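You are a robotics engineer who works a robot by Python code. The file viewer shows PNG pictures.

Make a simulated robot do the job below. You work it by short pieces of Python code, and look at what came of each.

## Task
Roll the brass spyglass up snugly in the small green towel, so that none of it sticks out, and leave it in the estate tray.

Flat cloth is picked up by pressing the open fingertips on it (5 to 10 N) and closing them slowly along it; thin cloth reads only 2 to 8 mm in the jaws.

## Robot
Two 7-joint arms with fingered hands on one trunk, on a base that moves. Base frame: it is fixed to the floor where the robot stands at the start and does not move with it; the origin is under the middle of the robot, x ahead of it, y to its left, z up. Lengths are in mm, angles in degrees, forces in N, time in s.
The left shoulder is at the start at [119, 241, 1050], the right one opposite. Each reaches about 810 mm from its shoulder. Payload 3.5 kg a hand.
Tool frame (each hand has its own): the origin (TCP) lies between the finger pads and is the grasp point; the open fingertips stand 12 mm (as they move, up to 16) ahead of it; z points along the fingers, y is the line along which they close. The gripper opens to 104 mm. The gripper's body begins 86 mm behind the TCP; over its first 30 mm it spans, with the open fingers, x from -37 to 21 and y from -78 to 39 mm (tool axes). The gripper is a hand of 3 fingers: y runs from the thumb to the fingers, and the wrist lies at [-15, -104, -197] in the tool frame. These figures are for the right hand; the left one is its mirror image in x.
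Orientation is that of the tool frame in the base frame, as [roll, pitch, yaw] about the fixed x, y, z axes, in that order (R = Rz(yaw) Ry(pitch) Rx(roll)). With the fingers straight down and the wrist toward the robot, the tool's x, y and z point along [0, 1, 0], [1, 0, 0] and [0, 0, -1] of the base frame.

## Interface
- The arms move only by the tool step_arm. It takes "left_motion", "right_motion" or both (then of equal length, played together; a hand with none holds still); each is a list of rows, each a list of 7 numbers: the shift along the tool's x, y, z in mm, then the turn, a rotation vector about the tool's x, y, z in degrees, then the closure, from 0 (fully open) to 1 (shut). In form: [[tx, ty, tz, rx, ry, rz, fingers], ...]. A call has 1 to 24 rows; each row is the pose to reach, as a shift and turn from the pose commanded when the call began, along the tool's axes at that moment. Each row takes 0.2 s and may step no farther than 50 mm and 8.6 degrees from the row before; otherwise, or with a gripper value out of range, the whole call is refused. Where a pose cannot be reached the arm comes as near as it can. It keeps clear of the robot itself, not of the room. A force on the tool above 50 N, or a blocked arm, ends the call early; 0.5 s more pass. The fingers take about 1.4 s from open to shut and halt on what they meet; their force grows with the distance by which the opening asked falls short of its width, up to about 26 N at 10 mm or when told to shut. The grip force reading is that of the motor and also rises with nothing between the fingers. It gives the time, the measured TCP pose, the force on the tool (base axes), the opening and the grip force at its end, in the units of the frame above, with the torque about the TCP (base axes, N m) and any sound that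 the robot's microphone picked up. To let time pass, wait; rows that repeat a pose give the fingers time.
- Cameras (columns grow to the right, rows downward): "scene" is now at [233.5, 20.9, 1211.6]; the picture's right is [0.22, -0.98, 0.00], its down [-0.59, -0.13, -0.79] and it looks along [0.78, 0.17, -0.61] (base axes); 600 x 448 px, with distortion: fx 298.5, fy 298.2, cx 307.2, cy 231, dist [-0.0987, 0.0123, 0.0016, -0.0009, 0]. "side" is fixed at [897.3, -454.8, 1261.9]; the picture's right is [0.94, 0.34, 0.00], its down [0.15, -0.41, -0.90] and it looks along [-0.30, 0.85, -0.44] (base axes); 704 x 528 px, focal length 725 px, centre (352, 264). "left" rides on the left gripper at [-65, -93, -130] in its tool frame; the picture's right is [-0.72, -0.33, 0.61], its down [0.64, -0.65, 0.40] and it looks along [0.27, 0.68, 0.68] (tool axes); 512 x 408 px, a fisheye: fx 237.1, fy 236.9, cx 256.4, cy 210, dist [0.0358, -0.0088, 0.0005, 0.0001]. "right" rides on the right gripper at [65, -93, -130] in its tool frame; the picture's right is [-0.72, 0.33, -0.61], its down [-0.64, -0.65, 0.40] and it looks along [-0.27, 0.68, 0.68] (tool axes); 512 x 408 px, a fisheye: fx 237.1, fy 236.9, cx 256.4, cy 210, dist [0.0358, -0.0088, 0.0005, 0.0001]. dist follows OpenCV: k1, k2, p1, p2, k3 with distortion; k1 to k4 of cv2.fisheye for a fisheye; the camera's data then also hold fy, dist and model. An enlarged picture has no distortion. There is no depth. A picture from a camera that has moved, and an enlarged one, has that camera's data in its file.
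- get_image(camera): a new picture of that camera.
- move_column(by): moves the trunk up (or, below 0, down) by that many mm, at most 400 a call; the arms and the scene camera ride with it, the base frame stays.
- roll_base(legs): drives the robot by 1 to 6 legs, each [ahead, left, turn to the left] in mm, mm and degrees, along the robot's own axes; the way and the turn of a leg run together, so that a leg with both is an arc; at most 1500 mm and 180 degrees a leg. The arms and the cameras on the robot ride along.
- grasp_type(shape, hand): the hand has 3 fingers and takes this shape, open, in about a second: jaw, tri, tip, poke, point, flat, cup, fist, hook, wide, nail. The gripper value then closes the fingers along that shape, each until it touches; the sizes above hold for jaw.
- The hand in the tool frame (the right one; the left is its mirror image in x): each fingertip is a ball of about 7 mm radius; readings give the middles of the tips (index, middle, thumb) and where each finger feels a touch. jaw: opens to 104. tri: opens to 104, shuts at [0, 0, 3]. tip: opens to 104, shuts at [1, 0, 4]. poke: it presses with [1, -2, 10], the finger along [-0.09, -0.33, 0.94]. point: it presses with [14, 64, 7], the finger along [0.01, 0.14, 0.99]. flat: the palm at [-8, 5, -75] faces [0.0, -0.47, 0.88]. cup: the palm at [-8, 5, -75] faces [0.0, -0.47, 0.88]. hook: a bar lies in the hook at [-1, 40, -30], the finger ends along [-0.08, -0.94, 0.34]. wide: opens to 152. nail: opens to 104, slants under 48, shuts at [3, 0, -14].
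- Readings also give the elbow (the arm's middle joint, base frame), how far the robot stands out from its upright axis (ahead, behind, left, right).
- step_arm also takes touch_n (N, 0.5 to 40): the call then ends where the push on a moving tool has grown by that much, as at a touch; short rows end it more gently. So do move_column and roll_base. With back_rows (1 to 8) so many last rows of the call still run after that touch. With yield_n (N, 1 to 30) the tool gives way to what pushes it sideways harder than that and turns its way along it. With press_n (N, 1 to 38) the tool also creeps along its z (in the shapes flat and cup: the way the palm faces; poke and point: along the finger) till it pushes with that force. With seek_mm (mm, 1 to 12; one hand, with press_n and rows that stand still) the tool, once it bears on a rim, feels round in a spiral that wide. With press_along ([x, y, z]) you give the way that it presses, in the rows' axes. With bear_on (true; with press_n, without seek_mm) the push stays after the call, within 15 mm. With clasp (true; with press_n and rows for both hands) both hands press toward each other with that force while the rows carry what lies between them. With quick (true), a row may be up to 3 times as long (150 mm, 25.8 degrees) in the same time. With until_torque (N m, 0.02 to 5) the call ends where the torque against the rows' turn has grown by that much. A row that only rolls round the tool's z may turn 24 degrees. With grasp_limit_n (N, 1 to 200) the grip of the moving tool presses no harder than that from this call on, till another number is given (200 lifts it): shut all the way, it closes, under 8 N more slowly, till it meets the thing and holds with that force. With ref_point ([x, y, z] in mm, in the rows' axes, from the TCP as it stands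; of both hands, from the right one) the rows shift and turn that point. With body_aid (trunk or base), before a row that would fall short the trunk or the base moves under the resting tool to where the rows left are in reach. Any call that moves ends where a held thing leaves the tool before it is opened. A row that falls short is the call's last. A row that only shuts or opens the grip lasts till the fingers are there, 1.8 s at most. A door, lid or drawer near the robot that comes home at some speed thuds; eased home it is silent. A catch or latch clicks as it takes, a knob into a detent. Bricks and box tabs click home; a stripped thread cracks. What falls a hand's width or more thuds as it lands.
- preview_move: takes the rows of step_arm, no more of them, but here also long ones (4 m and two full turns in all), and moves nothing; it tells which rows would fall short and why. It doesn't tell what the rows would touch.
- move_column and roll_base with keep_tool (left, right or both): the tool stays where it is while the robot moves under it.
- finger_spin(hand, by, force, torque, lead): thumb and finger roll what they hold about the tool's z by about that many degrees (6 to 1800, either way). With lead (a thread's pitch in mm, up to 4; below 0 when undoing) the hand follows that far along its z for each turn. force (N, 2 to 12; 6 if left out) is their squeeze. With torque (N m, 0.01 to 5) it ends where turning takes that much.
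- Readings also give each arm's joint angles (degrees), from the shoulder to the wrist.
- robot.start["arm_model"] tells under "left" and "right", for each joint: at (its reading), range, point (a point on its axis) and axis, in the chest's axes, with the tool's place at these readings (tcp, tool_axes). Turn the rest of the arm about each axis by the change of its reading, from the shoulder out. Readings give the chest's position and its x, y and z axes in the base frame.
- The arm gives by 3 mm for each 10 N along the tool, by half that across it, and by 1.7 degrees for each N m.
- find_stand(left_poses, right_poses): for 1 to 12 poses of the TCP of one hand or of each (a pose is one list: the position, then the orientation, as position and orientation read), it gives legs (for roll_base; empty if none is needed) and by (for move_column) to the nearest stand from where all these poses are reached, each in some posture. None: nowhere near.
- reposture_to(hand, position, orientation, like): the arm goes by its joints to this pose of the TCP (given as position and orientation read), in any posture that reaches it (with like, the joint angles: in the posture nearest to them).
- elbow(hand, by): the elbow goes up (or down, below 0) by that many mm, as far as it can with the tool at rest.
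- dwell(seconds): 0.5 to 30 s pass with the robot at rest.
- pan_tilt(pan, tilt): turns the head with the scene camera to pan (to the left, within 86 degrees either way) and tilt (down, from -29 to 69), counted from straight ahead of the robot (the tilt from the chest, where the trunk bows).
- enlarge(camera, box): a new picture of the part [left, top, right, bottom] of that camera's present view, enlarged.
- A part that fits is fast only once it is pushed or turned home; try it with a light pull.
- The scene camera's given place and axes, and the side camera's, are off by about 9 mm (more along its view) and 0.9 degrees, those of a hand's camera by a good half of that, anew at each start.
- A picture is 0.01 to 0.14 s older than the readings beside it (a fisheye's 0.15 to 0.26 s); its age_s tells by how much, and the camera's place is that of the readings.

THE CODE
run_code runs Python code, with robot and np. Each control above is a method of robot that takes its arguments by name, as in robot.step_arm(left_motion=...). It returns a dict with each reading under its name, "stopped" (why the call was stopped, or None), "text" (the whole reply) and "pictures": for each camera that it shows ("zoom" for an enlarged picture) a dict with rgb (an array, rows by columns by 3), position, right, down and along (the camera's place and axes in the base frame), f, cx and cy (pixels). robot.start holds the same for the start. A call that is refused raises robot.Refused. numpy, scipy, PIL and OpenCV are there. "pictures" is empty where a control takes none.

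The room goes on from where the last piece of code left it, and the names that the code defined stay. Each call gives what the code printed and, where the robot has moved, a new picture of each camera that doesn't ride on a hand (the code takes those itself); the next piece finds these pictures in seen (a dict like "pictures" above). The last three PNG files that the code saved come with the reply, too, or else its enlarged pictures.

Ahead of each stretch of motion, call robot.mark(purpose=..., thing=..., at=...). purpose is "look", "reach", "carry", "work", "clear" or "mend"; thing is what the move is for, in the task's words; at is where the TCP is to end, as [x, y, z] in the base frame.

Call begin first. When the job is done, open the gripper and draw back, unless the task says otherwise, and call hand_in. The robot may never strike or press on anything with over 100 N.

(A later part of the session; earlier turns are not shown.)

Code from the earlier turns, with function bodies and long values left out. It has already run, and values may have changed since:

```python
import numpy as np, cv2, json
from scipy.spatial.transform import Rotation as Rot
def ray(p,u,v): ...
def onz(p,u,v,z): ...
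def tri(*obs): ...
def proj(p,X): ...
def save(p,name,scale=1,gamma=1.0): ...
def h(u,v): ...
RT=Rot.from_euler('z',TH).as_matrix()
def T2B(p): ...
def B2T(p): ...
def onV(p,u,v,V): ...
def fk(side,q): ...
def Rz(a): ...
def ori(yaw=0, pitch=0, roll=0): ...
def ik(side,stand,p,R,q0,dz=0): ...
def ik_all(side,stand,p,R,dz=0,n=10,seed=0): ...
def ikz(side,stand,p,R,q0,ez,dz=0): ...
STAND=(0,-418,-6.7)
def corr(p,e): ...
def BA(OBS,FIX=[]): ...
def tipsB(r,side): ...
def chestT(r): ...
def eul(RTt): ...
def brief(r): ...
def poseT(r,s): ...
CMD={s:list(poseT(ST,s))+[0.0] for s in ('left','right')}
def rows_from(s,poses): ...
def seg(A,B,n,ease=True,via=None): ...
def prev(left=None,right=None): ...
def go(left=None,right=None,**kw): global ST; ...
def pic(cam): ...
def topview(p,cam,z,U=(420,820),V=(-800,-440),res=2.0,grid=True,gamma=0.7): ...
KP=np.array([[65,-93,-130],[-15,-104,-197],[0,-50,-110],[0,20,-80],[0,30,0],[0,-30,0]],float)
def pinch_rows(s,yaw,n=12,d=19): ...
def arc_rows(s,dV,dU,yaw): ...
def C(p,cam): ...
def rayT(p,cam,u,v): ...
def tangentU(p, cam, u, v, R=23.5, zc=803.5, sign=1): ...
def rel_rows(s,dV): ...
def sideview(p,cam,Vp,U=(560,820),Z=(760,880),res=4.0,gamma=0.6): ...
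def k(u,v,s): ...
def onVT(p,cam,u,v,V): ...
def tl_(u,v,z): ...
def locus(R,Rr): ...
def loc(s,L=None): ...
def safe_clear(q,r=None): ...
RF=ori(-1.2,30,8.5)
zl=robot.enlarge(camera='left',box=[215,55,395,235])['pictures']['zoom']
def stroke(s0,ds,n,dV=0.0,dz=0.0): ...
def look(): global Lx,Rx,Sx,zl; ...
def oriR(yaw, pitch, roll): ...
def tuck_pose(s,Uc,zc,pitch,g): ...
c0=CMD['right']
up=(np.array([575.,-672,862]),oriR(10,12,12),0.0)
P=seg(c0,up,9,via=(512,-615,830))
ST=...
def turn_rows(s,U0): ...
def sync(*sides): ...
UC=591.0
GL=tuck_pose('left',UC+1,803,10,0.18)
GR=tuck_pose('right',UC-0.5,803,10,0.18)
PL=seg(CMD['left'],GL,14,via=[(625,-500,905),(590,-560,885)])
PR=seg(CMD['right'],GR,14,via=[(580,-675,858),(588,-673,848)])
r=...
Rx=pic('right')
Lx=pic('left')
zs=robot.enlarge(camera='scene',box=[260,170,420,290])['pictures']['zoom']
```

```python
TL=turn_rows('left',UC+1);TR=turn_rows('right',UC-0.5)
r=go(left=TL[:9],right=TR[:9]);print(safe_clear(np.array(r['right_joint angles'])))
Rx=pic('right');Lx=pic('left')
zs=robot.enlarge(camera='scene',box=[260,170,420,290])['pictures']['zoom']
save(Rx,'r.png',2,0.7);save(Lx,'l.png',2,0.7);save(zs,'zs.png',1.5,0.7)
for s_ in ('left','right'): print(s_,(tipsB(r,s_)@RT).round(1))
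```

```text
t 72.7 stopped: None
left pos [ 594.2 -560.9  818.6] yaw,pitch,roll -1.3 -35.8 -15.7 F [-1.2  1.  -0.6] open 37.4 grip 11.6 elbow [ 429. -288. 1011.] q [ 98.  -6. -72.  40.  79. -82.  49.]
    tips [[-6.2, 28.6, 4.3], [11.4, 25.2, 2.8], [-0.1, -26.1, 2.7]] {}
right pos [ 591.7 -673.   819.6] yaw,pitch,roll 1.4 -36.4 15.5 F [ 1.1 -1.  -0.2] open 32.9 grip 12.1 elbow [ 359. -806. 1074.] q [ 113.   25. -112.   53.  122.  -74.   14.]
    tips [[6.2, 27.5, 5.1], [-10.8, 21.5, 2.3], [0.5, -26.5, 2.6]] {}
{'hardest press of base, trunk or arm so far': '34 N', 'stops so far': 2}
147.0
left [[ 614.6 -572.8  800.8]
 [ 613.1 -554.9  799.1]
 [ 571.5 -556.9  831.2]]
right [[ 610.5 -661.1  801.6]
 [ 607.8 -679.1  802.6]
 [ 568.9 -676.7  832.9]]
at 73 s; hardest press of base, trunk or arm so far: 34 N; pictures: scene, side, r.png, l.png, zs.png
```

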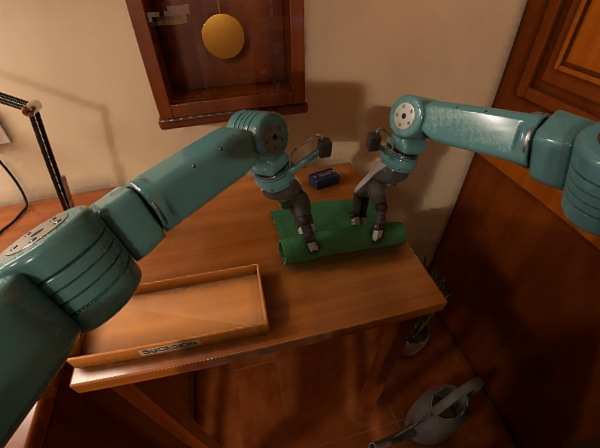

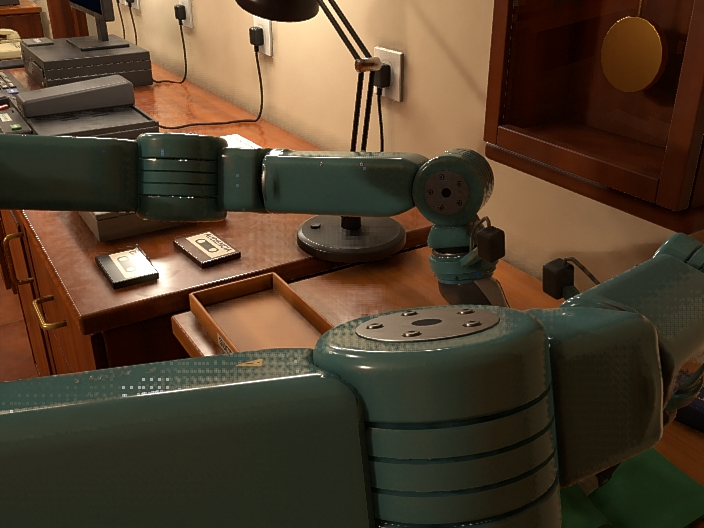

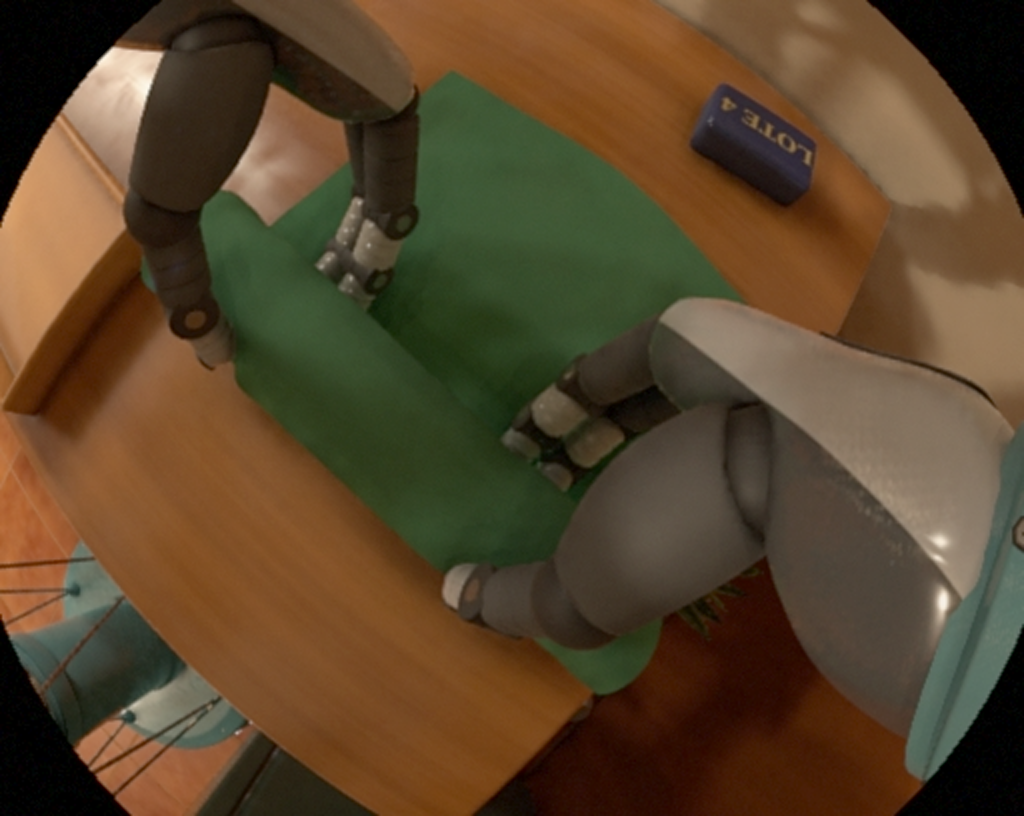

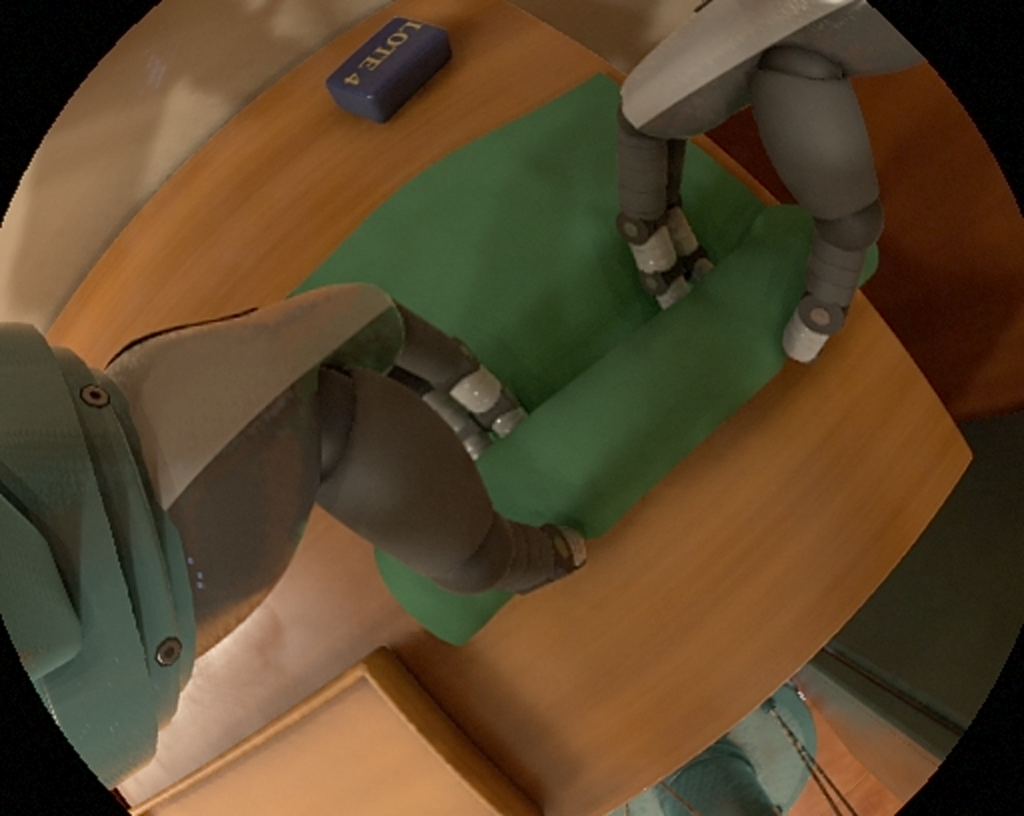

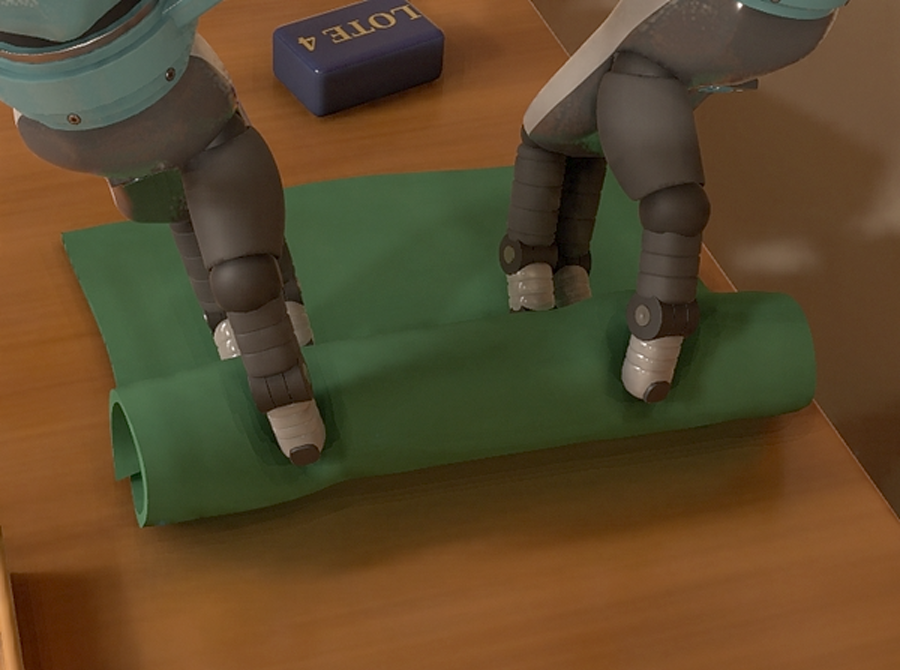

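```python
r=go(left=TL[9:],right=TR[9:])
print([ (tipsB(r,s_)@RT).round(1) for s_ in ('left','right')])
def rel2(s,U0):
    return [tuck_pose(s,U0+du,z,pit,g) for du,z,pit,g in [(9,810,-35,0.58),(10,812,-33,0.52),(12,815,-29,0.45),(13,820,-24,0.38),(13,829,-18,0.33),(12,842,-12,0.3)]]
PL=rel2('left',UC+1);PR=rel2('right',UC-0.5)
LW=(np.array([705.,-415,868]),ori(-60,0),0.5)
RW=(np.array([535.,-615,862]),RF,0.3)
PL+=seg(PL[-1],LW,12,via=[(605,-555,890),(660,-460,890)])
PR+=seg(PR[-1],RW,12,via=[(600,-672,885),(560,-650,880)])
print([np.linalg.norm((p+(KP*[-1,1,1])@R.T)[:,None]-(p2+KP@R2_.T)[None],axis=2).min().round() for (p,R,g),(p2,R2_,g2) in zip(PL,PR)])
if not r['stopped'] and prev(left=PL,right=PR):
    robot.mark(purpose='reach',thing='towel roll',at=T2B((525,-615,762)).round().tolist())
    r=go(left=PL,right=PR);print(safe_clear(np.array(r['right_joint angles'])))
    r=robot.grasp_type(shape='flat',hand='right');ST=r;CMD['right'][2]=0.0
def look(box=[225,75,425,275]):
    global zl,Lx,Rx,Sx
    Rx=pic('right');Lx=pic('left');Sx=pic('scene')
    zl=robot.enlarge(camera='left',box=box)['pictures']['zoom']
    save(zl,'zl.png',1.8,0.7)
    save(sideview(zl,'left',-503,U=(540,800),Z=(765,865)),'side.png')
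    save(np.hstack([topview(zl,'left',786,U=(540,840),V=(-780,-480),res=2.2),topview(Sx,'scene',786,U=(540,840),V=(-780,-480),res=2.2)]),'top.png')
look()
```

```text
t 73.6 stopped: None
left pos [ 603.2 -561.7  811.1] yaw,pitch,roll -1.2 -35.8 -15.5 F [-1.2  1.6 -1. ] open 37.6 grip 12.1 elbow [ 428. -303. 1019.] q [ 99.  -9. -76.  34.  83. -80.  46.]
    tips [[-6.2, 28.6, 4.3], [11.4, 25.2, 2.8], [-0.1, -26.1, 2.7]] {}
right pos [ 599.2 -672.1  811.7] yaw,pitch,roll 1.1 -36.5 15.5 F [ 0.4 -2.7 -0.9] open 32.8 grip 11.9 elbow [ 363. -800. 1066.] q [ 112.   23. -112.   49.  122.  -74.   12.]
    tips [[6.2, 27.5, 5.1], [-10.8, 21.5, 2.3], [0.5, -26.5, 2.6]] {}
{'hardest press of base, trunk or arm so far': '34 N', 'stops so far': 2}
[array([[ 623.6, -573.5,  793.3],
       [ 622.1, -555.6,  791.7],
       [ 580.5, -557.8,  823.7]]), array([[ 618. , -660.3,  793.6],
       [ 615.2, -678.3,  794.7],
       [ 576.4, -675.7,  825. ]])]
[np.float64(71.0), np.float64(71.0), np.float64(71.0), np.float64(71.0), np.float64(71.0), np.float64(71.0), np.float64(73.0), np.float64(79.0), np.float64(89.0), np.float64(105.0), np.float64(127.0), np.float64(147.0), np.float64(166.0), np.float64(186.0), np.float64(204.0), np.float64(219.0), np.float64(230.0), np.float64(238.0)]
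every row is in reach
left fingertips at the last pose, as now bent (base frame): [[794.0, 277.0, 864.0], [792.0, 294.0, 865.0], [740.0, 291.0, 865.0]]
right fingertips at the last pose, as now bent (base frame): [[827.0, 52.0, 873.0], [835.0, 36.0, 869.0], [798.0, 13.0, 847.0]]
t 77.6 stopped: None
left pos [ 705.3 -415.1  867.4] yaw,pitch,roll -60.2 0.2 0.0 F [0.3 0.8 0.7] open 52.3 grip 0.2 elbow [ 444. -146. 1032.] q [101.  21. -76.  58.  92. -62. -20.]
    tips [[-5.5, 32.1, 4.5], [10.8, 34.1, 3.8], [0.2, -34.1, 2.1]] {}
right pos [ 535.2 -615.   862.9] yaw,pitch,roll -0.8 29.9 8.4 F [-0.7 -0.4  1.1] open 73.8 grip 0.0 elbow [ 287. -901. 1076.] q [ 116.   47. -118.  136.    9.  -74.  114.]
    tips [[6.2, 43.0, 3.9], [-11.3, 43.0, 3.6], [-0.1, -44.3, 3.4]] {}
{'hardest press of base, trunk or arm so far': '34 N', 'stops so far': 2}
144.0
at 79 s; hardest press of base, trunk or arm so far: 34 N; pictures: scene, side, zl.png, side.png, top.png
```

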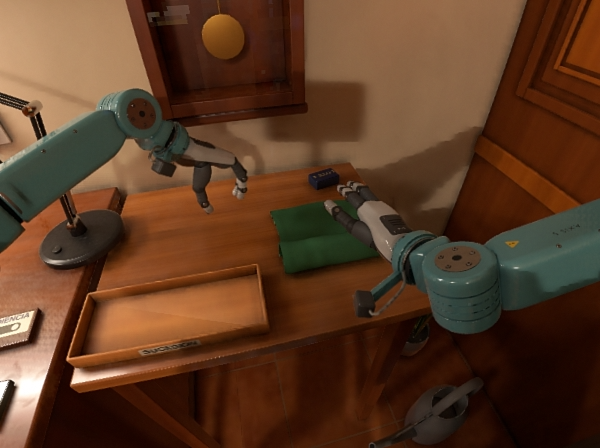

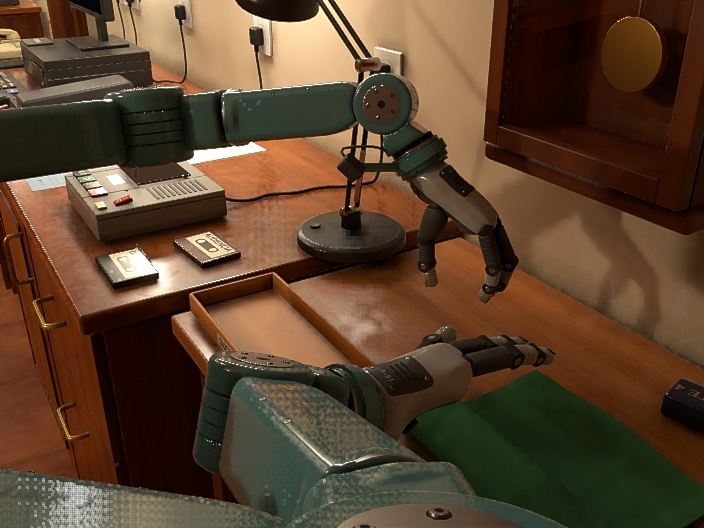

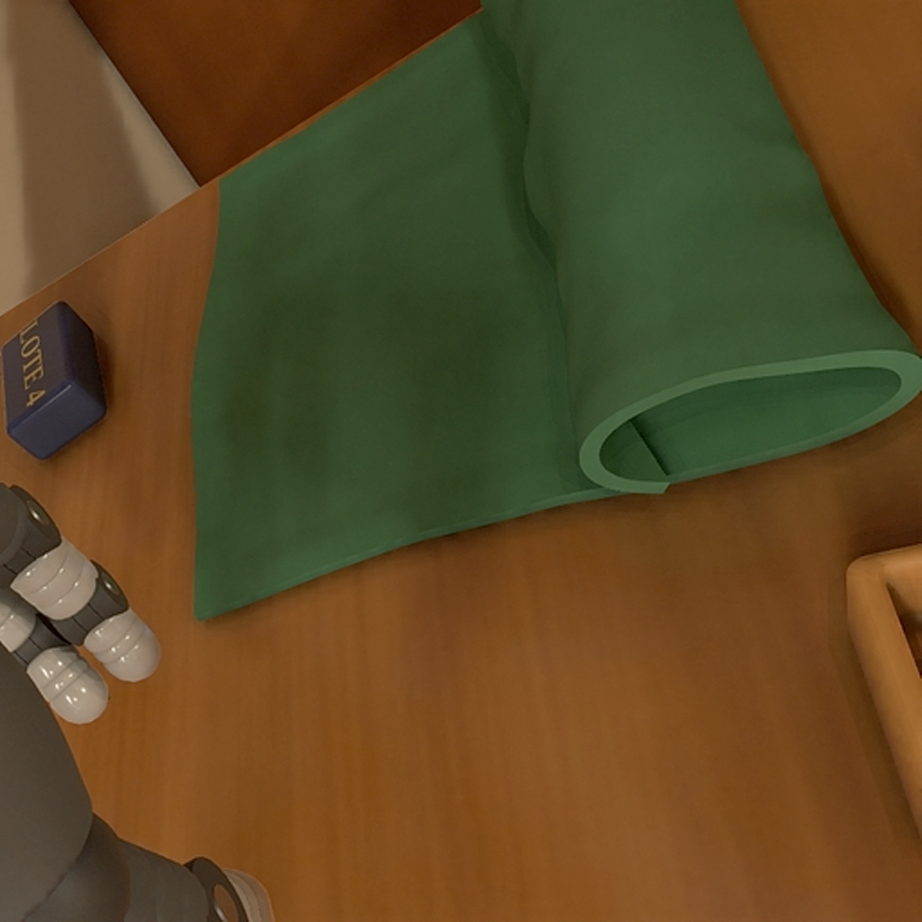

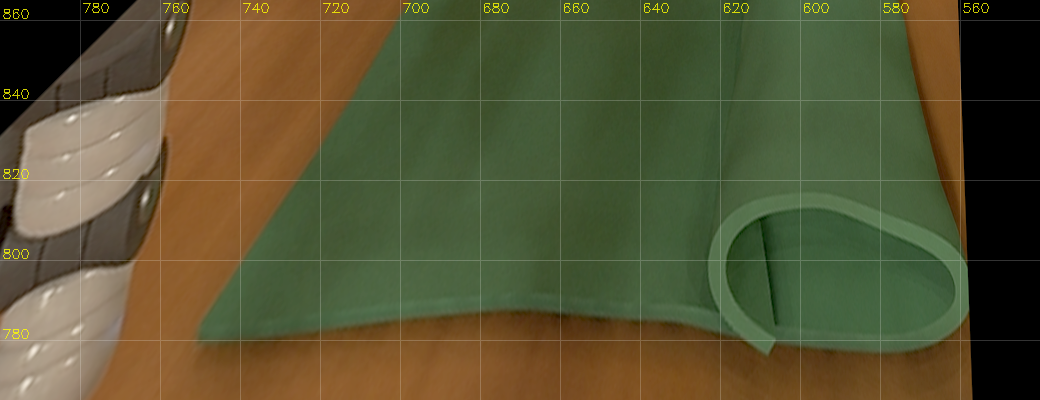

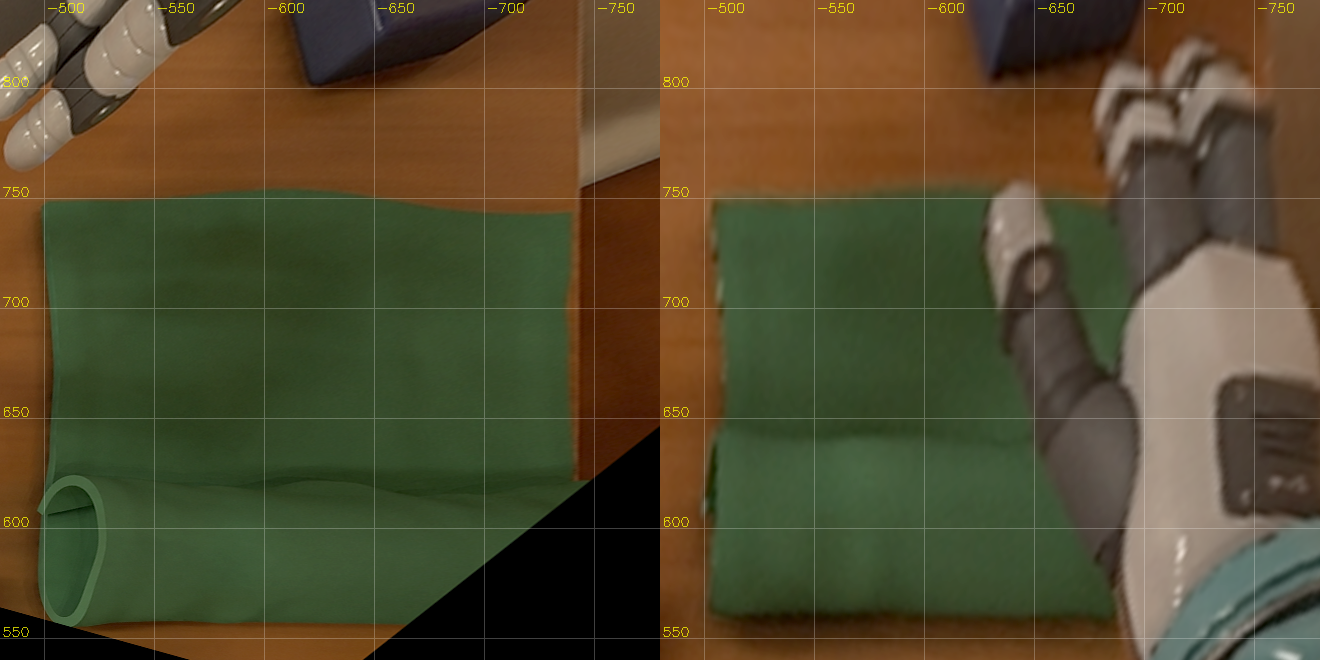

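```python
zl2=robot.enlarge(camera='left',box=[290,20,490,220])['pictures']['zoom']
zr=robot.enlarge(camera='right',box=[90,140,370,380])['pictures']['zoom']
zs=robot.enlarge(camera='scene',box=[265,200,385,290])['pictures']['zoom']
save(zl2,'zl.png',1.8,0.6);save(zr,'zr.png',1.8,0.6);save(zs,'zs.png',1.5,0.6)
```

```text
at 79 s; hardest press of base, trunk or arm so far: 34 N; pictures: zl.png, zr.png, zs.png
```

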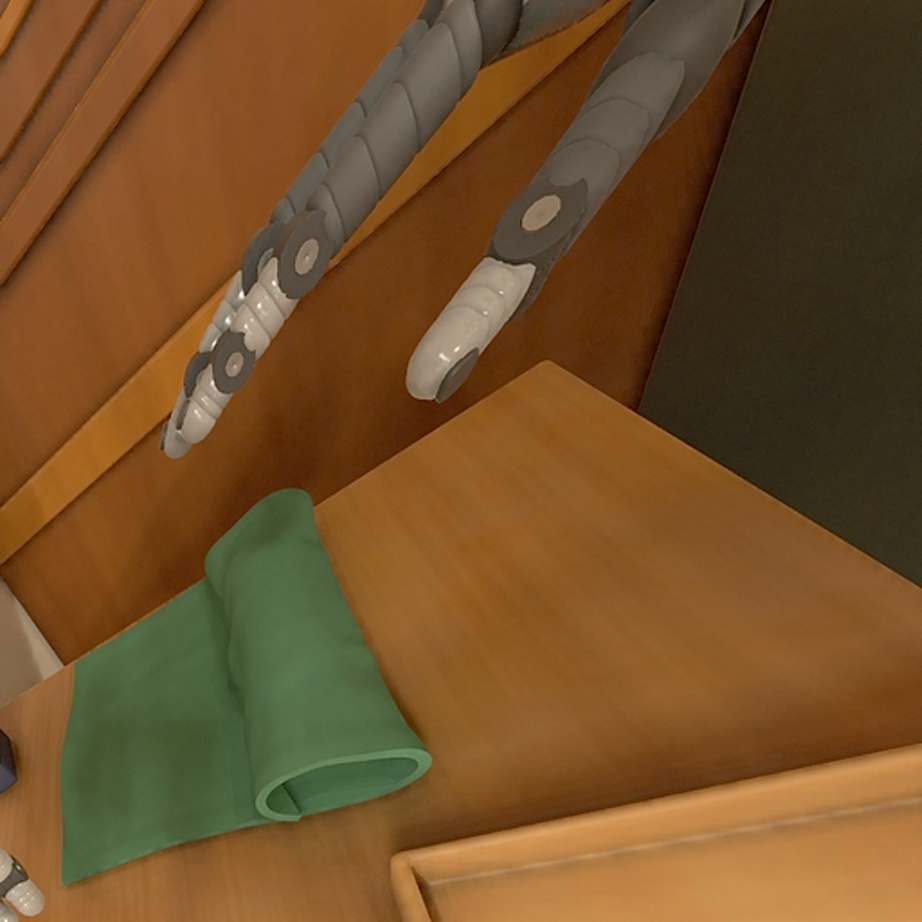

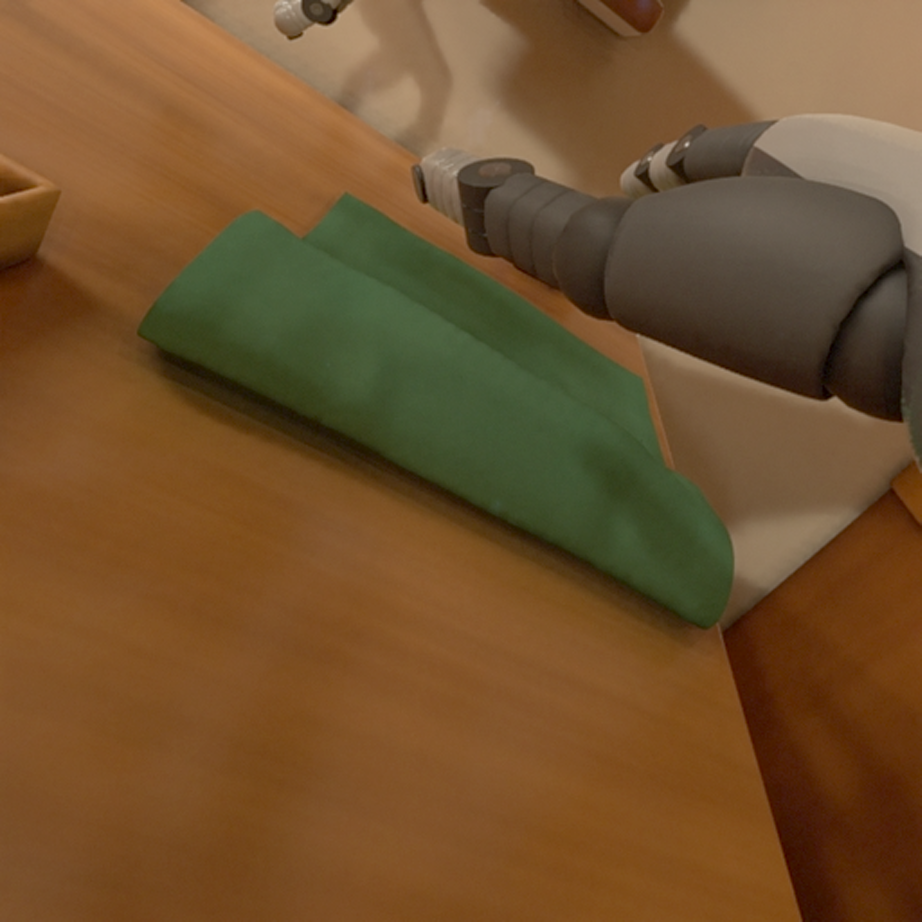

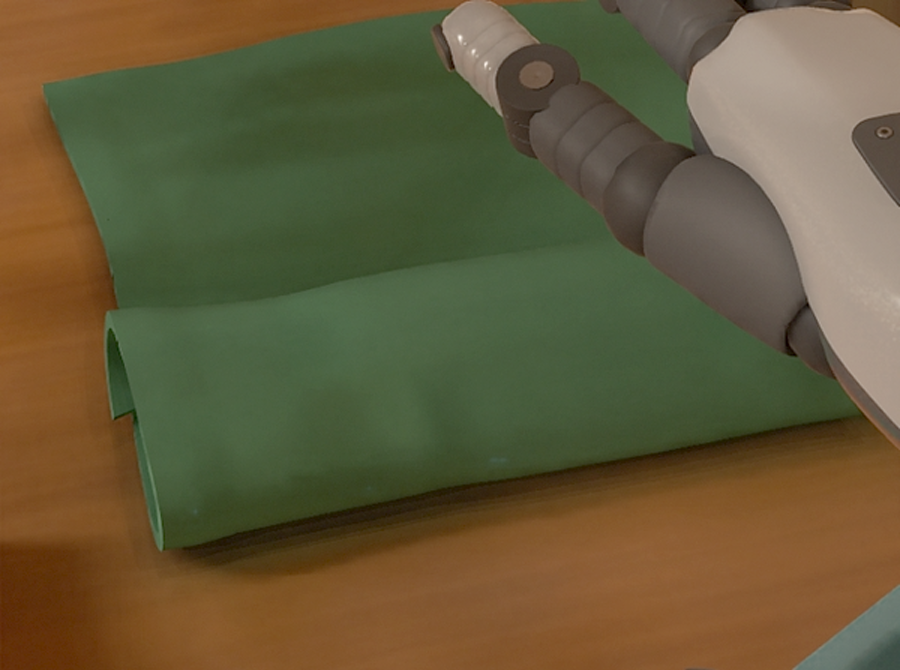

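```python
for q in [(140,333),(300,415),(420,478),(560,545),(700,626)]: print('R rear',tangentU(zr,'right',*k(*q,1.8)))
for q in [(262,212),(380,281),(480,342),(590,408),(665,465)]: print('R top/front',tangentU(zr,'right',*k(*q,1.8),sign=-1))
for q in [(115,310),(260,300),(400,270),(600,240)]: print('S front',tangentU(zs,'scene',*k(*q,1.5),sign=-1))
for q in [(165,548),(400,500),(620,460),(850,417)]: print('S rear',tangentU(zs,'scene',*k(*q,1.5)))
for q in [(430,758),(385,680),(345,600),(316,530)]: print('L rear',tangentU(zl2,'left',*k(*q,1.8)))
for q in [(255,790),(245,715),(229,655),(226,615),(206,565)]: print('L front',tangentU(zl2,'left',*k(*q,1.8),sign=-1))
```

```text
R rear (np.float64(579.3), np.float64(-503.3))
R rear (np.float64(578.0), np.float64(-558.8))
R rear (np.float64(576.4), np.float64(-606.1))
R rear (np.float64(577.1), np.float64(-668.0))
R rear (np.float64(571.1), np.float64(-738.0))
R top/front (np.float64(591.7), np.float64(-507.6))
R top/front (np.float64(591.2), np.float64(-556.3))
R top/front (np.float64(588.9), np.float64(-602.3))
R top/front (np.float64(587.0), np.float64(-657.9))
R top/front (np.float64(576.8), np.float64(-697.5))
S front (np.float64(593.4), np.float64(-503.8))
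S front (np.float64(587.6), np.float64(-539.8))
S front (np.float64(589.2), np.float64(-577.0))
S front (np.float64(586.9), np.float64(-630.3))
S rear (np.float64(575.7), np.float64(-504.2))
S rear (np.float64(575.9), np.float64(-563.8))
S rear (np.float64(574.5), np.float64(-621.3))
S rear (np.float64(573.3), np.float64(-683.7))
L rear (np.float64(583.8), np.float64(-492.6))
L rear (np.float64(585.4), np.float64(-541.3))
L rear (np.float64(585.4), np.float64(-605.2))
L rear (np.float64(583.2), np.float64(-676.4))
L front (np.float64(598.0), np.float64(-508.4))
L front (np.float64(594.5), np.float64(-560.8))
L front (np.float64(595.1), np.float64(-614.4))
L front (np.float64(591.4), np.float64(-653.6))
L front (np.float64(595.7), np.float64(-720.4))
at 79 s; hardest press of base, trunk or arm so far: 34 N; pictures: none, as the robot has not moved
```

```python
sync('right')
sB=28
p_on=np.array([585.,-614,801])-loc(sB);print(p_on)
mid=(p_on+[3,0,45],RF,0.0)
r=go(right=seg(CMD['right'],mid,5));cl=safe_clear(np.array(r['right_joint angles']));print(cl)
if not r['stopped'] and r['right_elbow'][2]>1022:
    r=go(right=seg(CMD['right'],(p_on+[0,0,4],RF,0.0),5));cl=safe_clear(np.array(r['right_joint angles']));print(cl)
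```

```text
[ 511.4747083  -614.          762.64738284]
t 80.1 stopped: None
left pos [ 705.4 -415.1  866.9] yaw,pitch,roll -60.1 0.1 0.0 F [-0.3  0.3 -0.8] open 52.3 grip 0.1 elbow [ 440. -151. 1030.] q [102.  21. -76.  58.  92. -63. -19.]
    tips [[-5.5, 32.1, 4.5], [10.8, 34.1, 3.8], [0.2, -34.1, 2.1]] {}
right pos [ 513.9 -612.7  806.7] yaw,pitch,roll -1.5 30.1 8.4 F [0.5 0.9 1.1] open 96.2 grip 0.1 elbow [ 295. -892. 1038.] q [ 108.   45. -123.  137.   -4.  -80.  119.]
    tips [[11.7, 96.3, -24.6], [-11.0, 105.7, -21.0], [42.0, 56.0, -47.6]] {}
{'hardest press of base, trunk or arm so far': '34 N', 'stops so far': 2}
131.0
t 81.6 stopped: None
left pos [ 705.2 -415.3  867.2] yaw,pitch,roll -60.1 0.2 0.0 F [ 0.4 -0.2  0.7] open 52.3 grip 0.1 elbow [ 446. -148. 1032.] q [102.  21. -76.  58.  92. -62. -20.]
    tips [[-5.5, 32.1, 4.5], [10.8, 34.1, 3.8], [0.2, -34.1, 2.1]] {}
right pos [ 510.6 -613.2  765.6] yaw,pitch,roll -1.5 30.1 8.4 F [ 1.   0.2 -0.2] open 96.2 grip 0.1 elbow [ 298. -888. 1007.] q [ 100.   43. -125.  132.  -11.  -80.  121.]
    tips [[11.7, 96.3, -24.6], [-11.0, 105.7, -21.0], [41.1, 57.7, -47.0]] {}
{'hardest press of base, trunk or arm so far': '34 N', 'stops so far': 2}
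117.0
at 82 s; hardest press of base, trunk or arm so far: 34 N; pictures: scene, side
```

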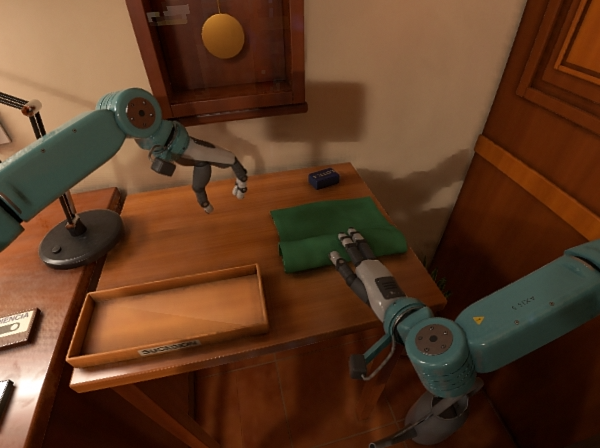

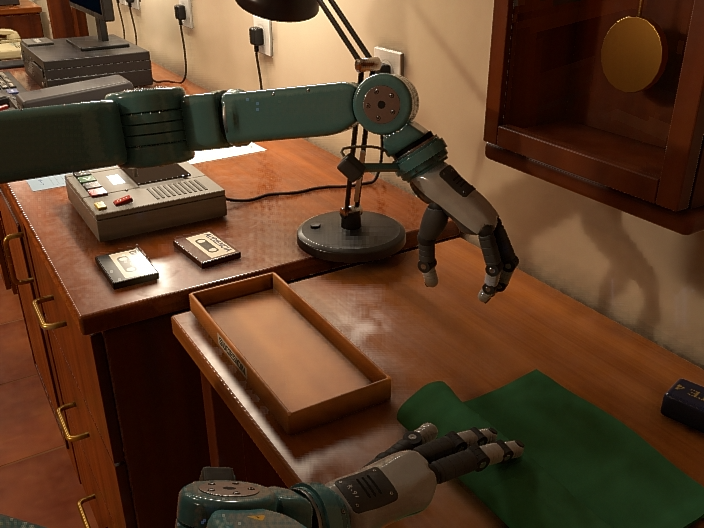

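```python
c0=CMD['right']
pre=[(c0[0]-[0,0,d],RF,0.0) for d in (2,4,5,5)]
P=pre+[(p-[0,0,5],R,g) for p,R,g in stroke(28,46,17,dz=2.5,dV=-1.5)]
robot.mark(purpose='work',thing='roll the spyglass up in the towel',at=T2B(P[-1][0]).round().tolist())
r=go(right=P,press_n=4);print(safe_clear(np.array(r['right_joint angles'])))
look([250,70,450,270])
```

```text
t 86.3 stopped: None
left pos [ 705.  -415.2  867.2] yaw,pitch,roll -60.1 0.2 0.0 F [ 0.6  0.2 -0.8] open 52.3 grip 0.1 elbow [ 446. -148. 1032.] q [102.  21. -76.  58.  92. -62. -19.]
    tips [[-5.5, 32.1, 4.5], [10.8, 34.1, 3.8], [0.2, -34.1, 2.1]] {}
right pos [ 601.5 -614.5  758.9] yaw,pitch,roll -1.4 30.5 8.6 F [-0.4 -0.5  4.5] open 0.0 grip 0.1 elbow [ 317. -869. 1007.] q [ 100.   38. -118.  113.   -6.  -64.  120.]
    tips [[11.7, 96.3, -24.6], [-10.6, 103.9, -19.3], [41.5, 56.4, -48.5]] {}
{'hardest press of base, trunk or arm so far': '34 N', 'stops so far': 2}
118.0
at 86 s; hardest press of base, trunk or arm so far: 34 N; pictures: scene, side, zl.png, side.png, top.png
```

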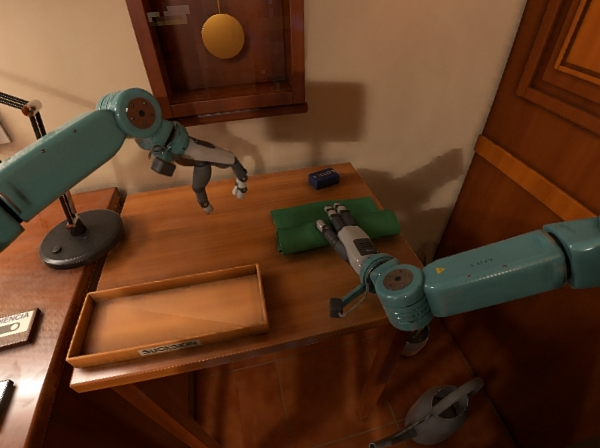

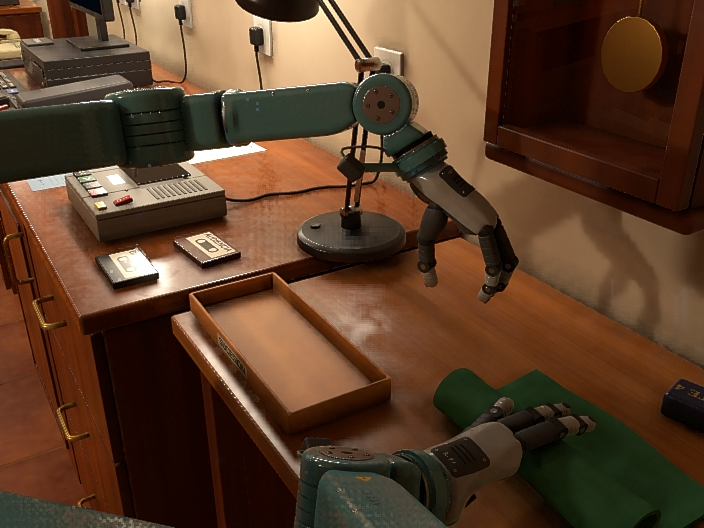

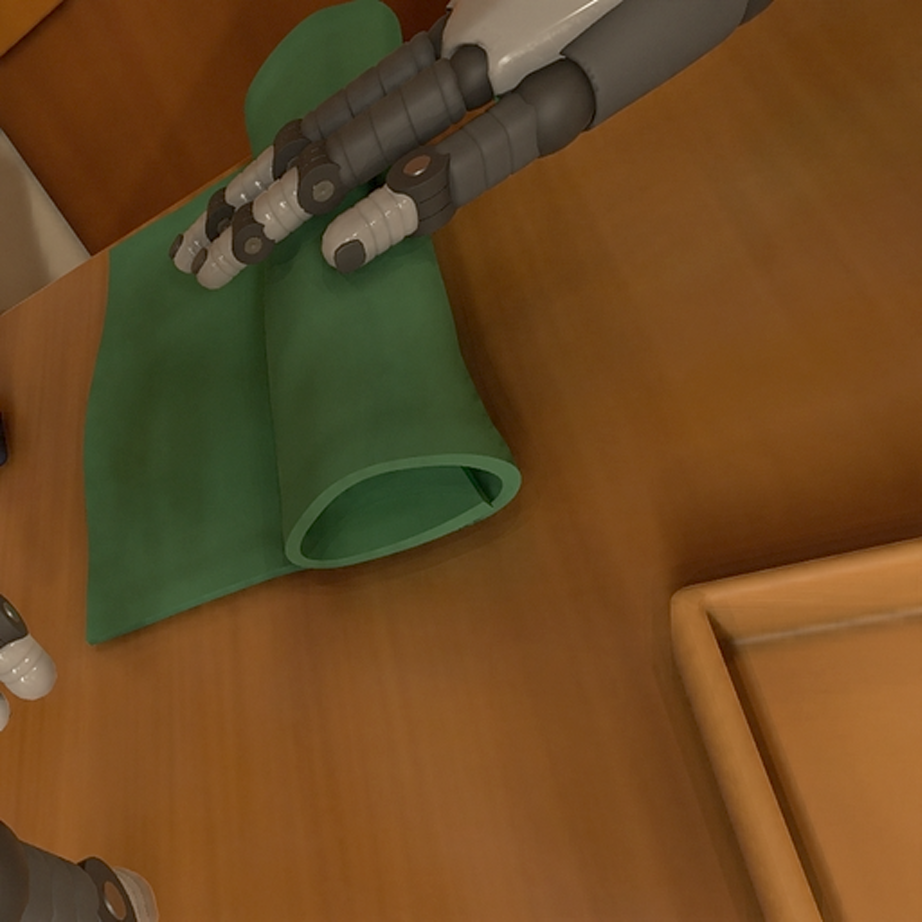

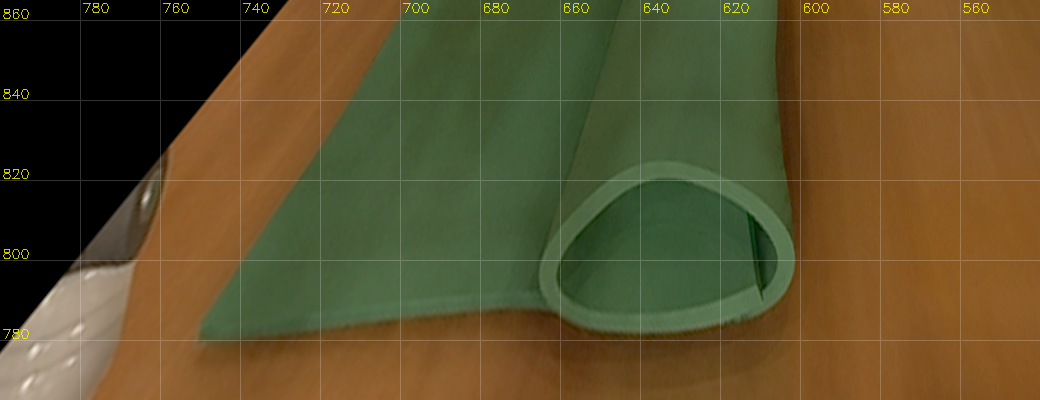

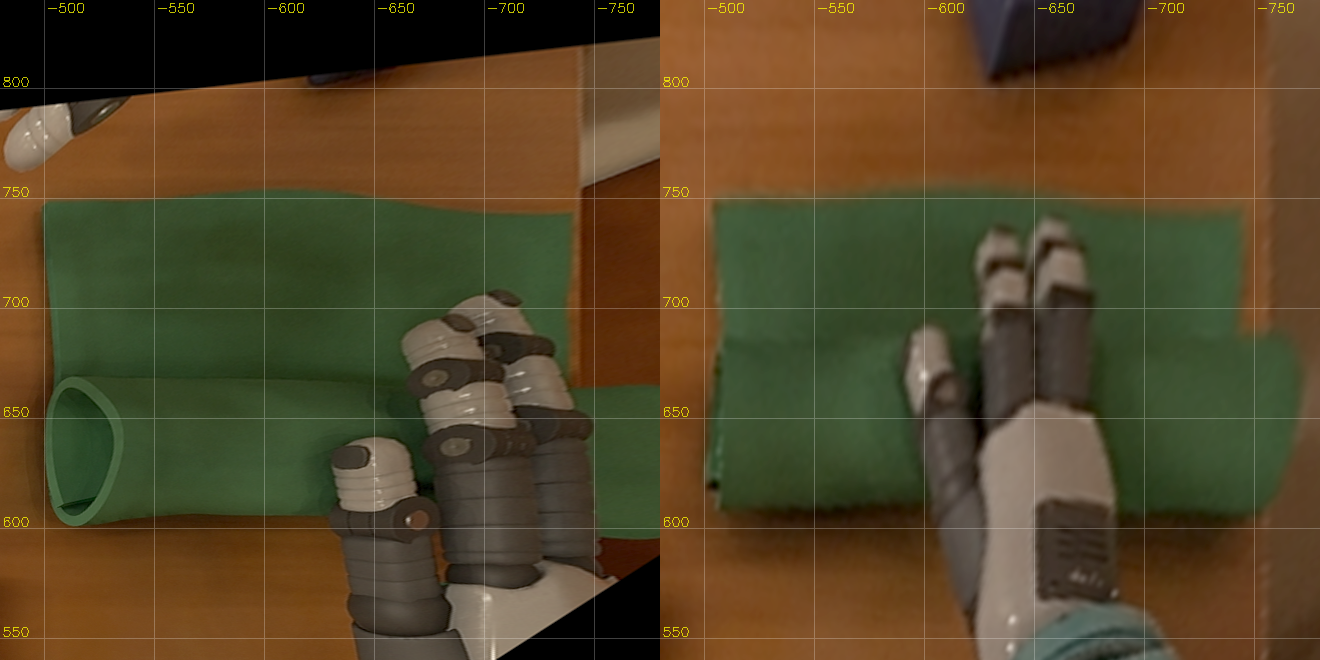

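```python
P=stroke(74,52,17,dz=3,dV=-1.0)
robot.mark(purpose='work',thing='roll the spyglass up in the towel',at=T2B(P[-1][0]).round().tolist())
r=go(right=P,press_n=4);print(safe_clear(np.array(r['right_joint angles'])))
look([225,70,425,270])
```

```text
t 90.2 stopped: None
left pos [ 704.9 -415.1  867.3] yaw,pitch,roll -60.1 0.2 0.0 F [-0.3  0.2 -0.5] open 52.3 grip 0.0 elbow [ 446. -148. 1032.] q [102.  21. -76.  58.  92. -62. -19.]
    tips [[-5.5, 32.1, 4.5], [10.8, 34.1, 3.8], [0.2, -34.1, 2.1]] {}
right pos [ 703.5 -614.8  766.4] yaw,pitch,roll -1.5 30.0 8.4 F [-1.1  1.   4. ] open 0.0 grip 0.0 elbow [ 344. -829. 1006.] q [  99.   29. -112.   87.    2.  -47.  114.]
    tips [[11.9, 96.5, -24.4], [-10.0, 106.6, -18.3], [41.9, 56.1, -46.7]] {}
{'hardest press of base, trunk or arm so far': '34 N', 'stops so far': 2}
120.0
at 90 s; hardest press of base, trunk or arm so far: 34 N; pictures: scene, side, zl.png, side.png, top.png
```

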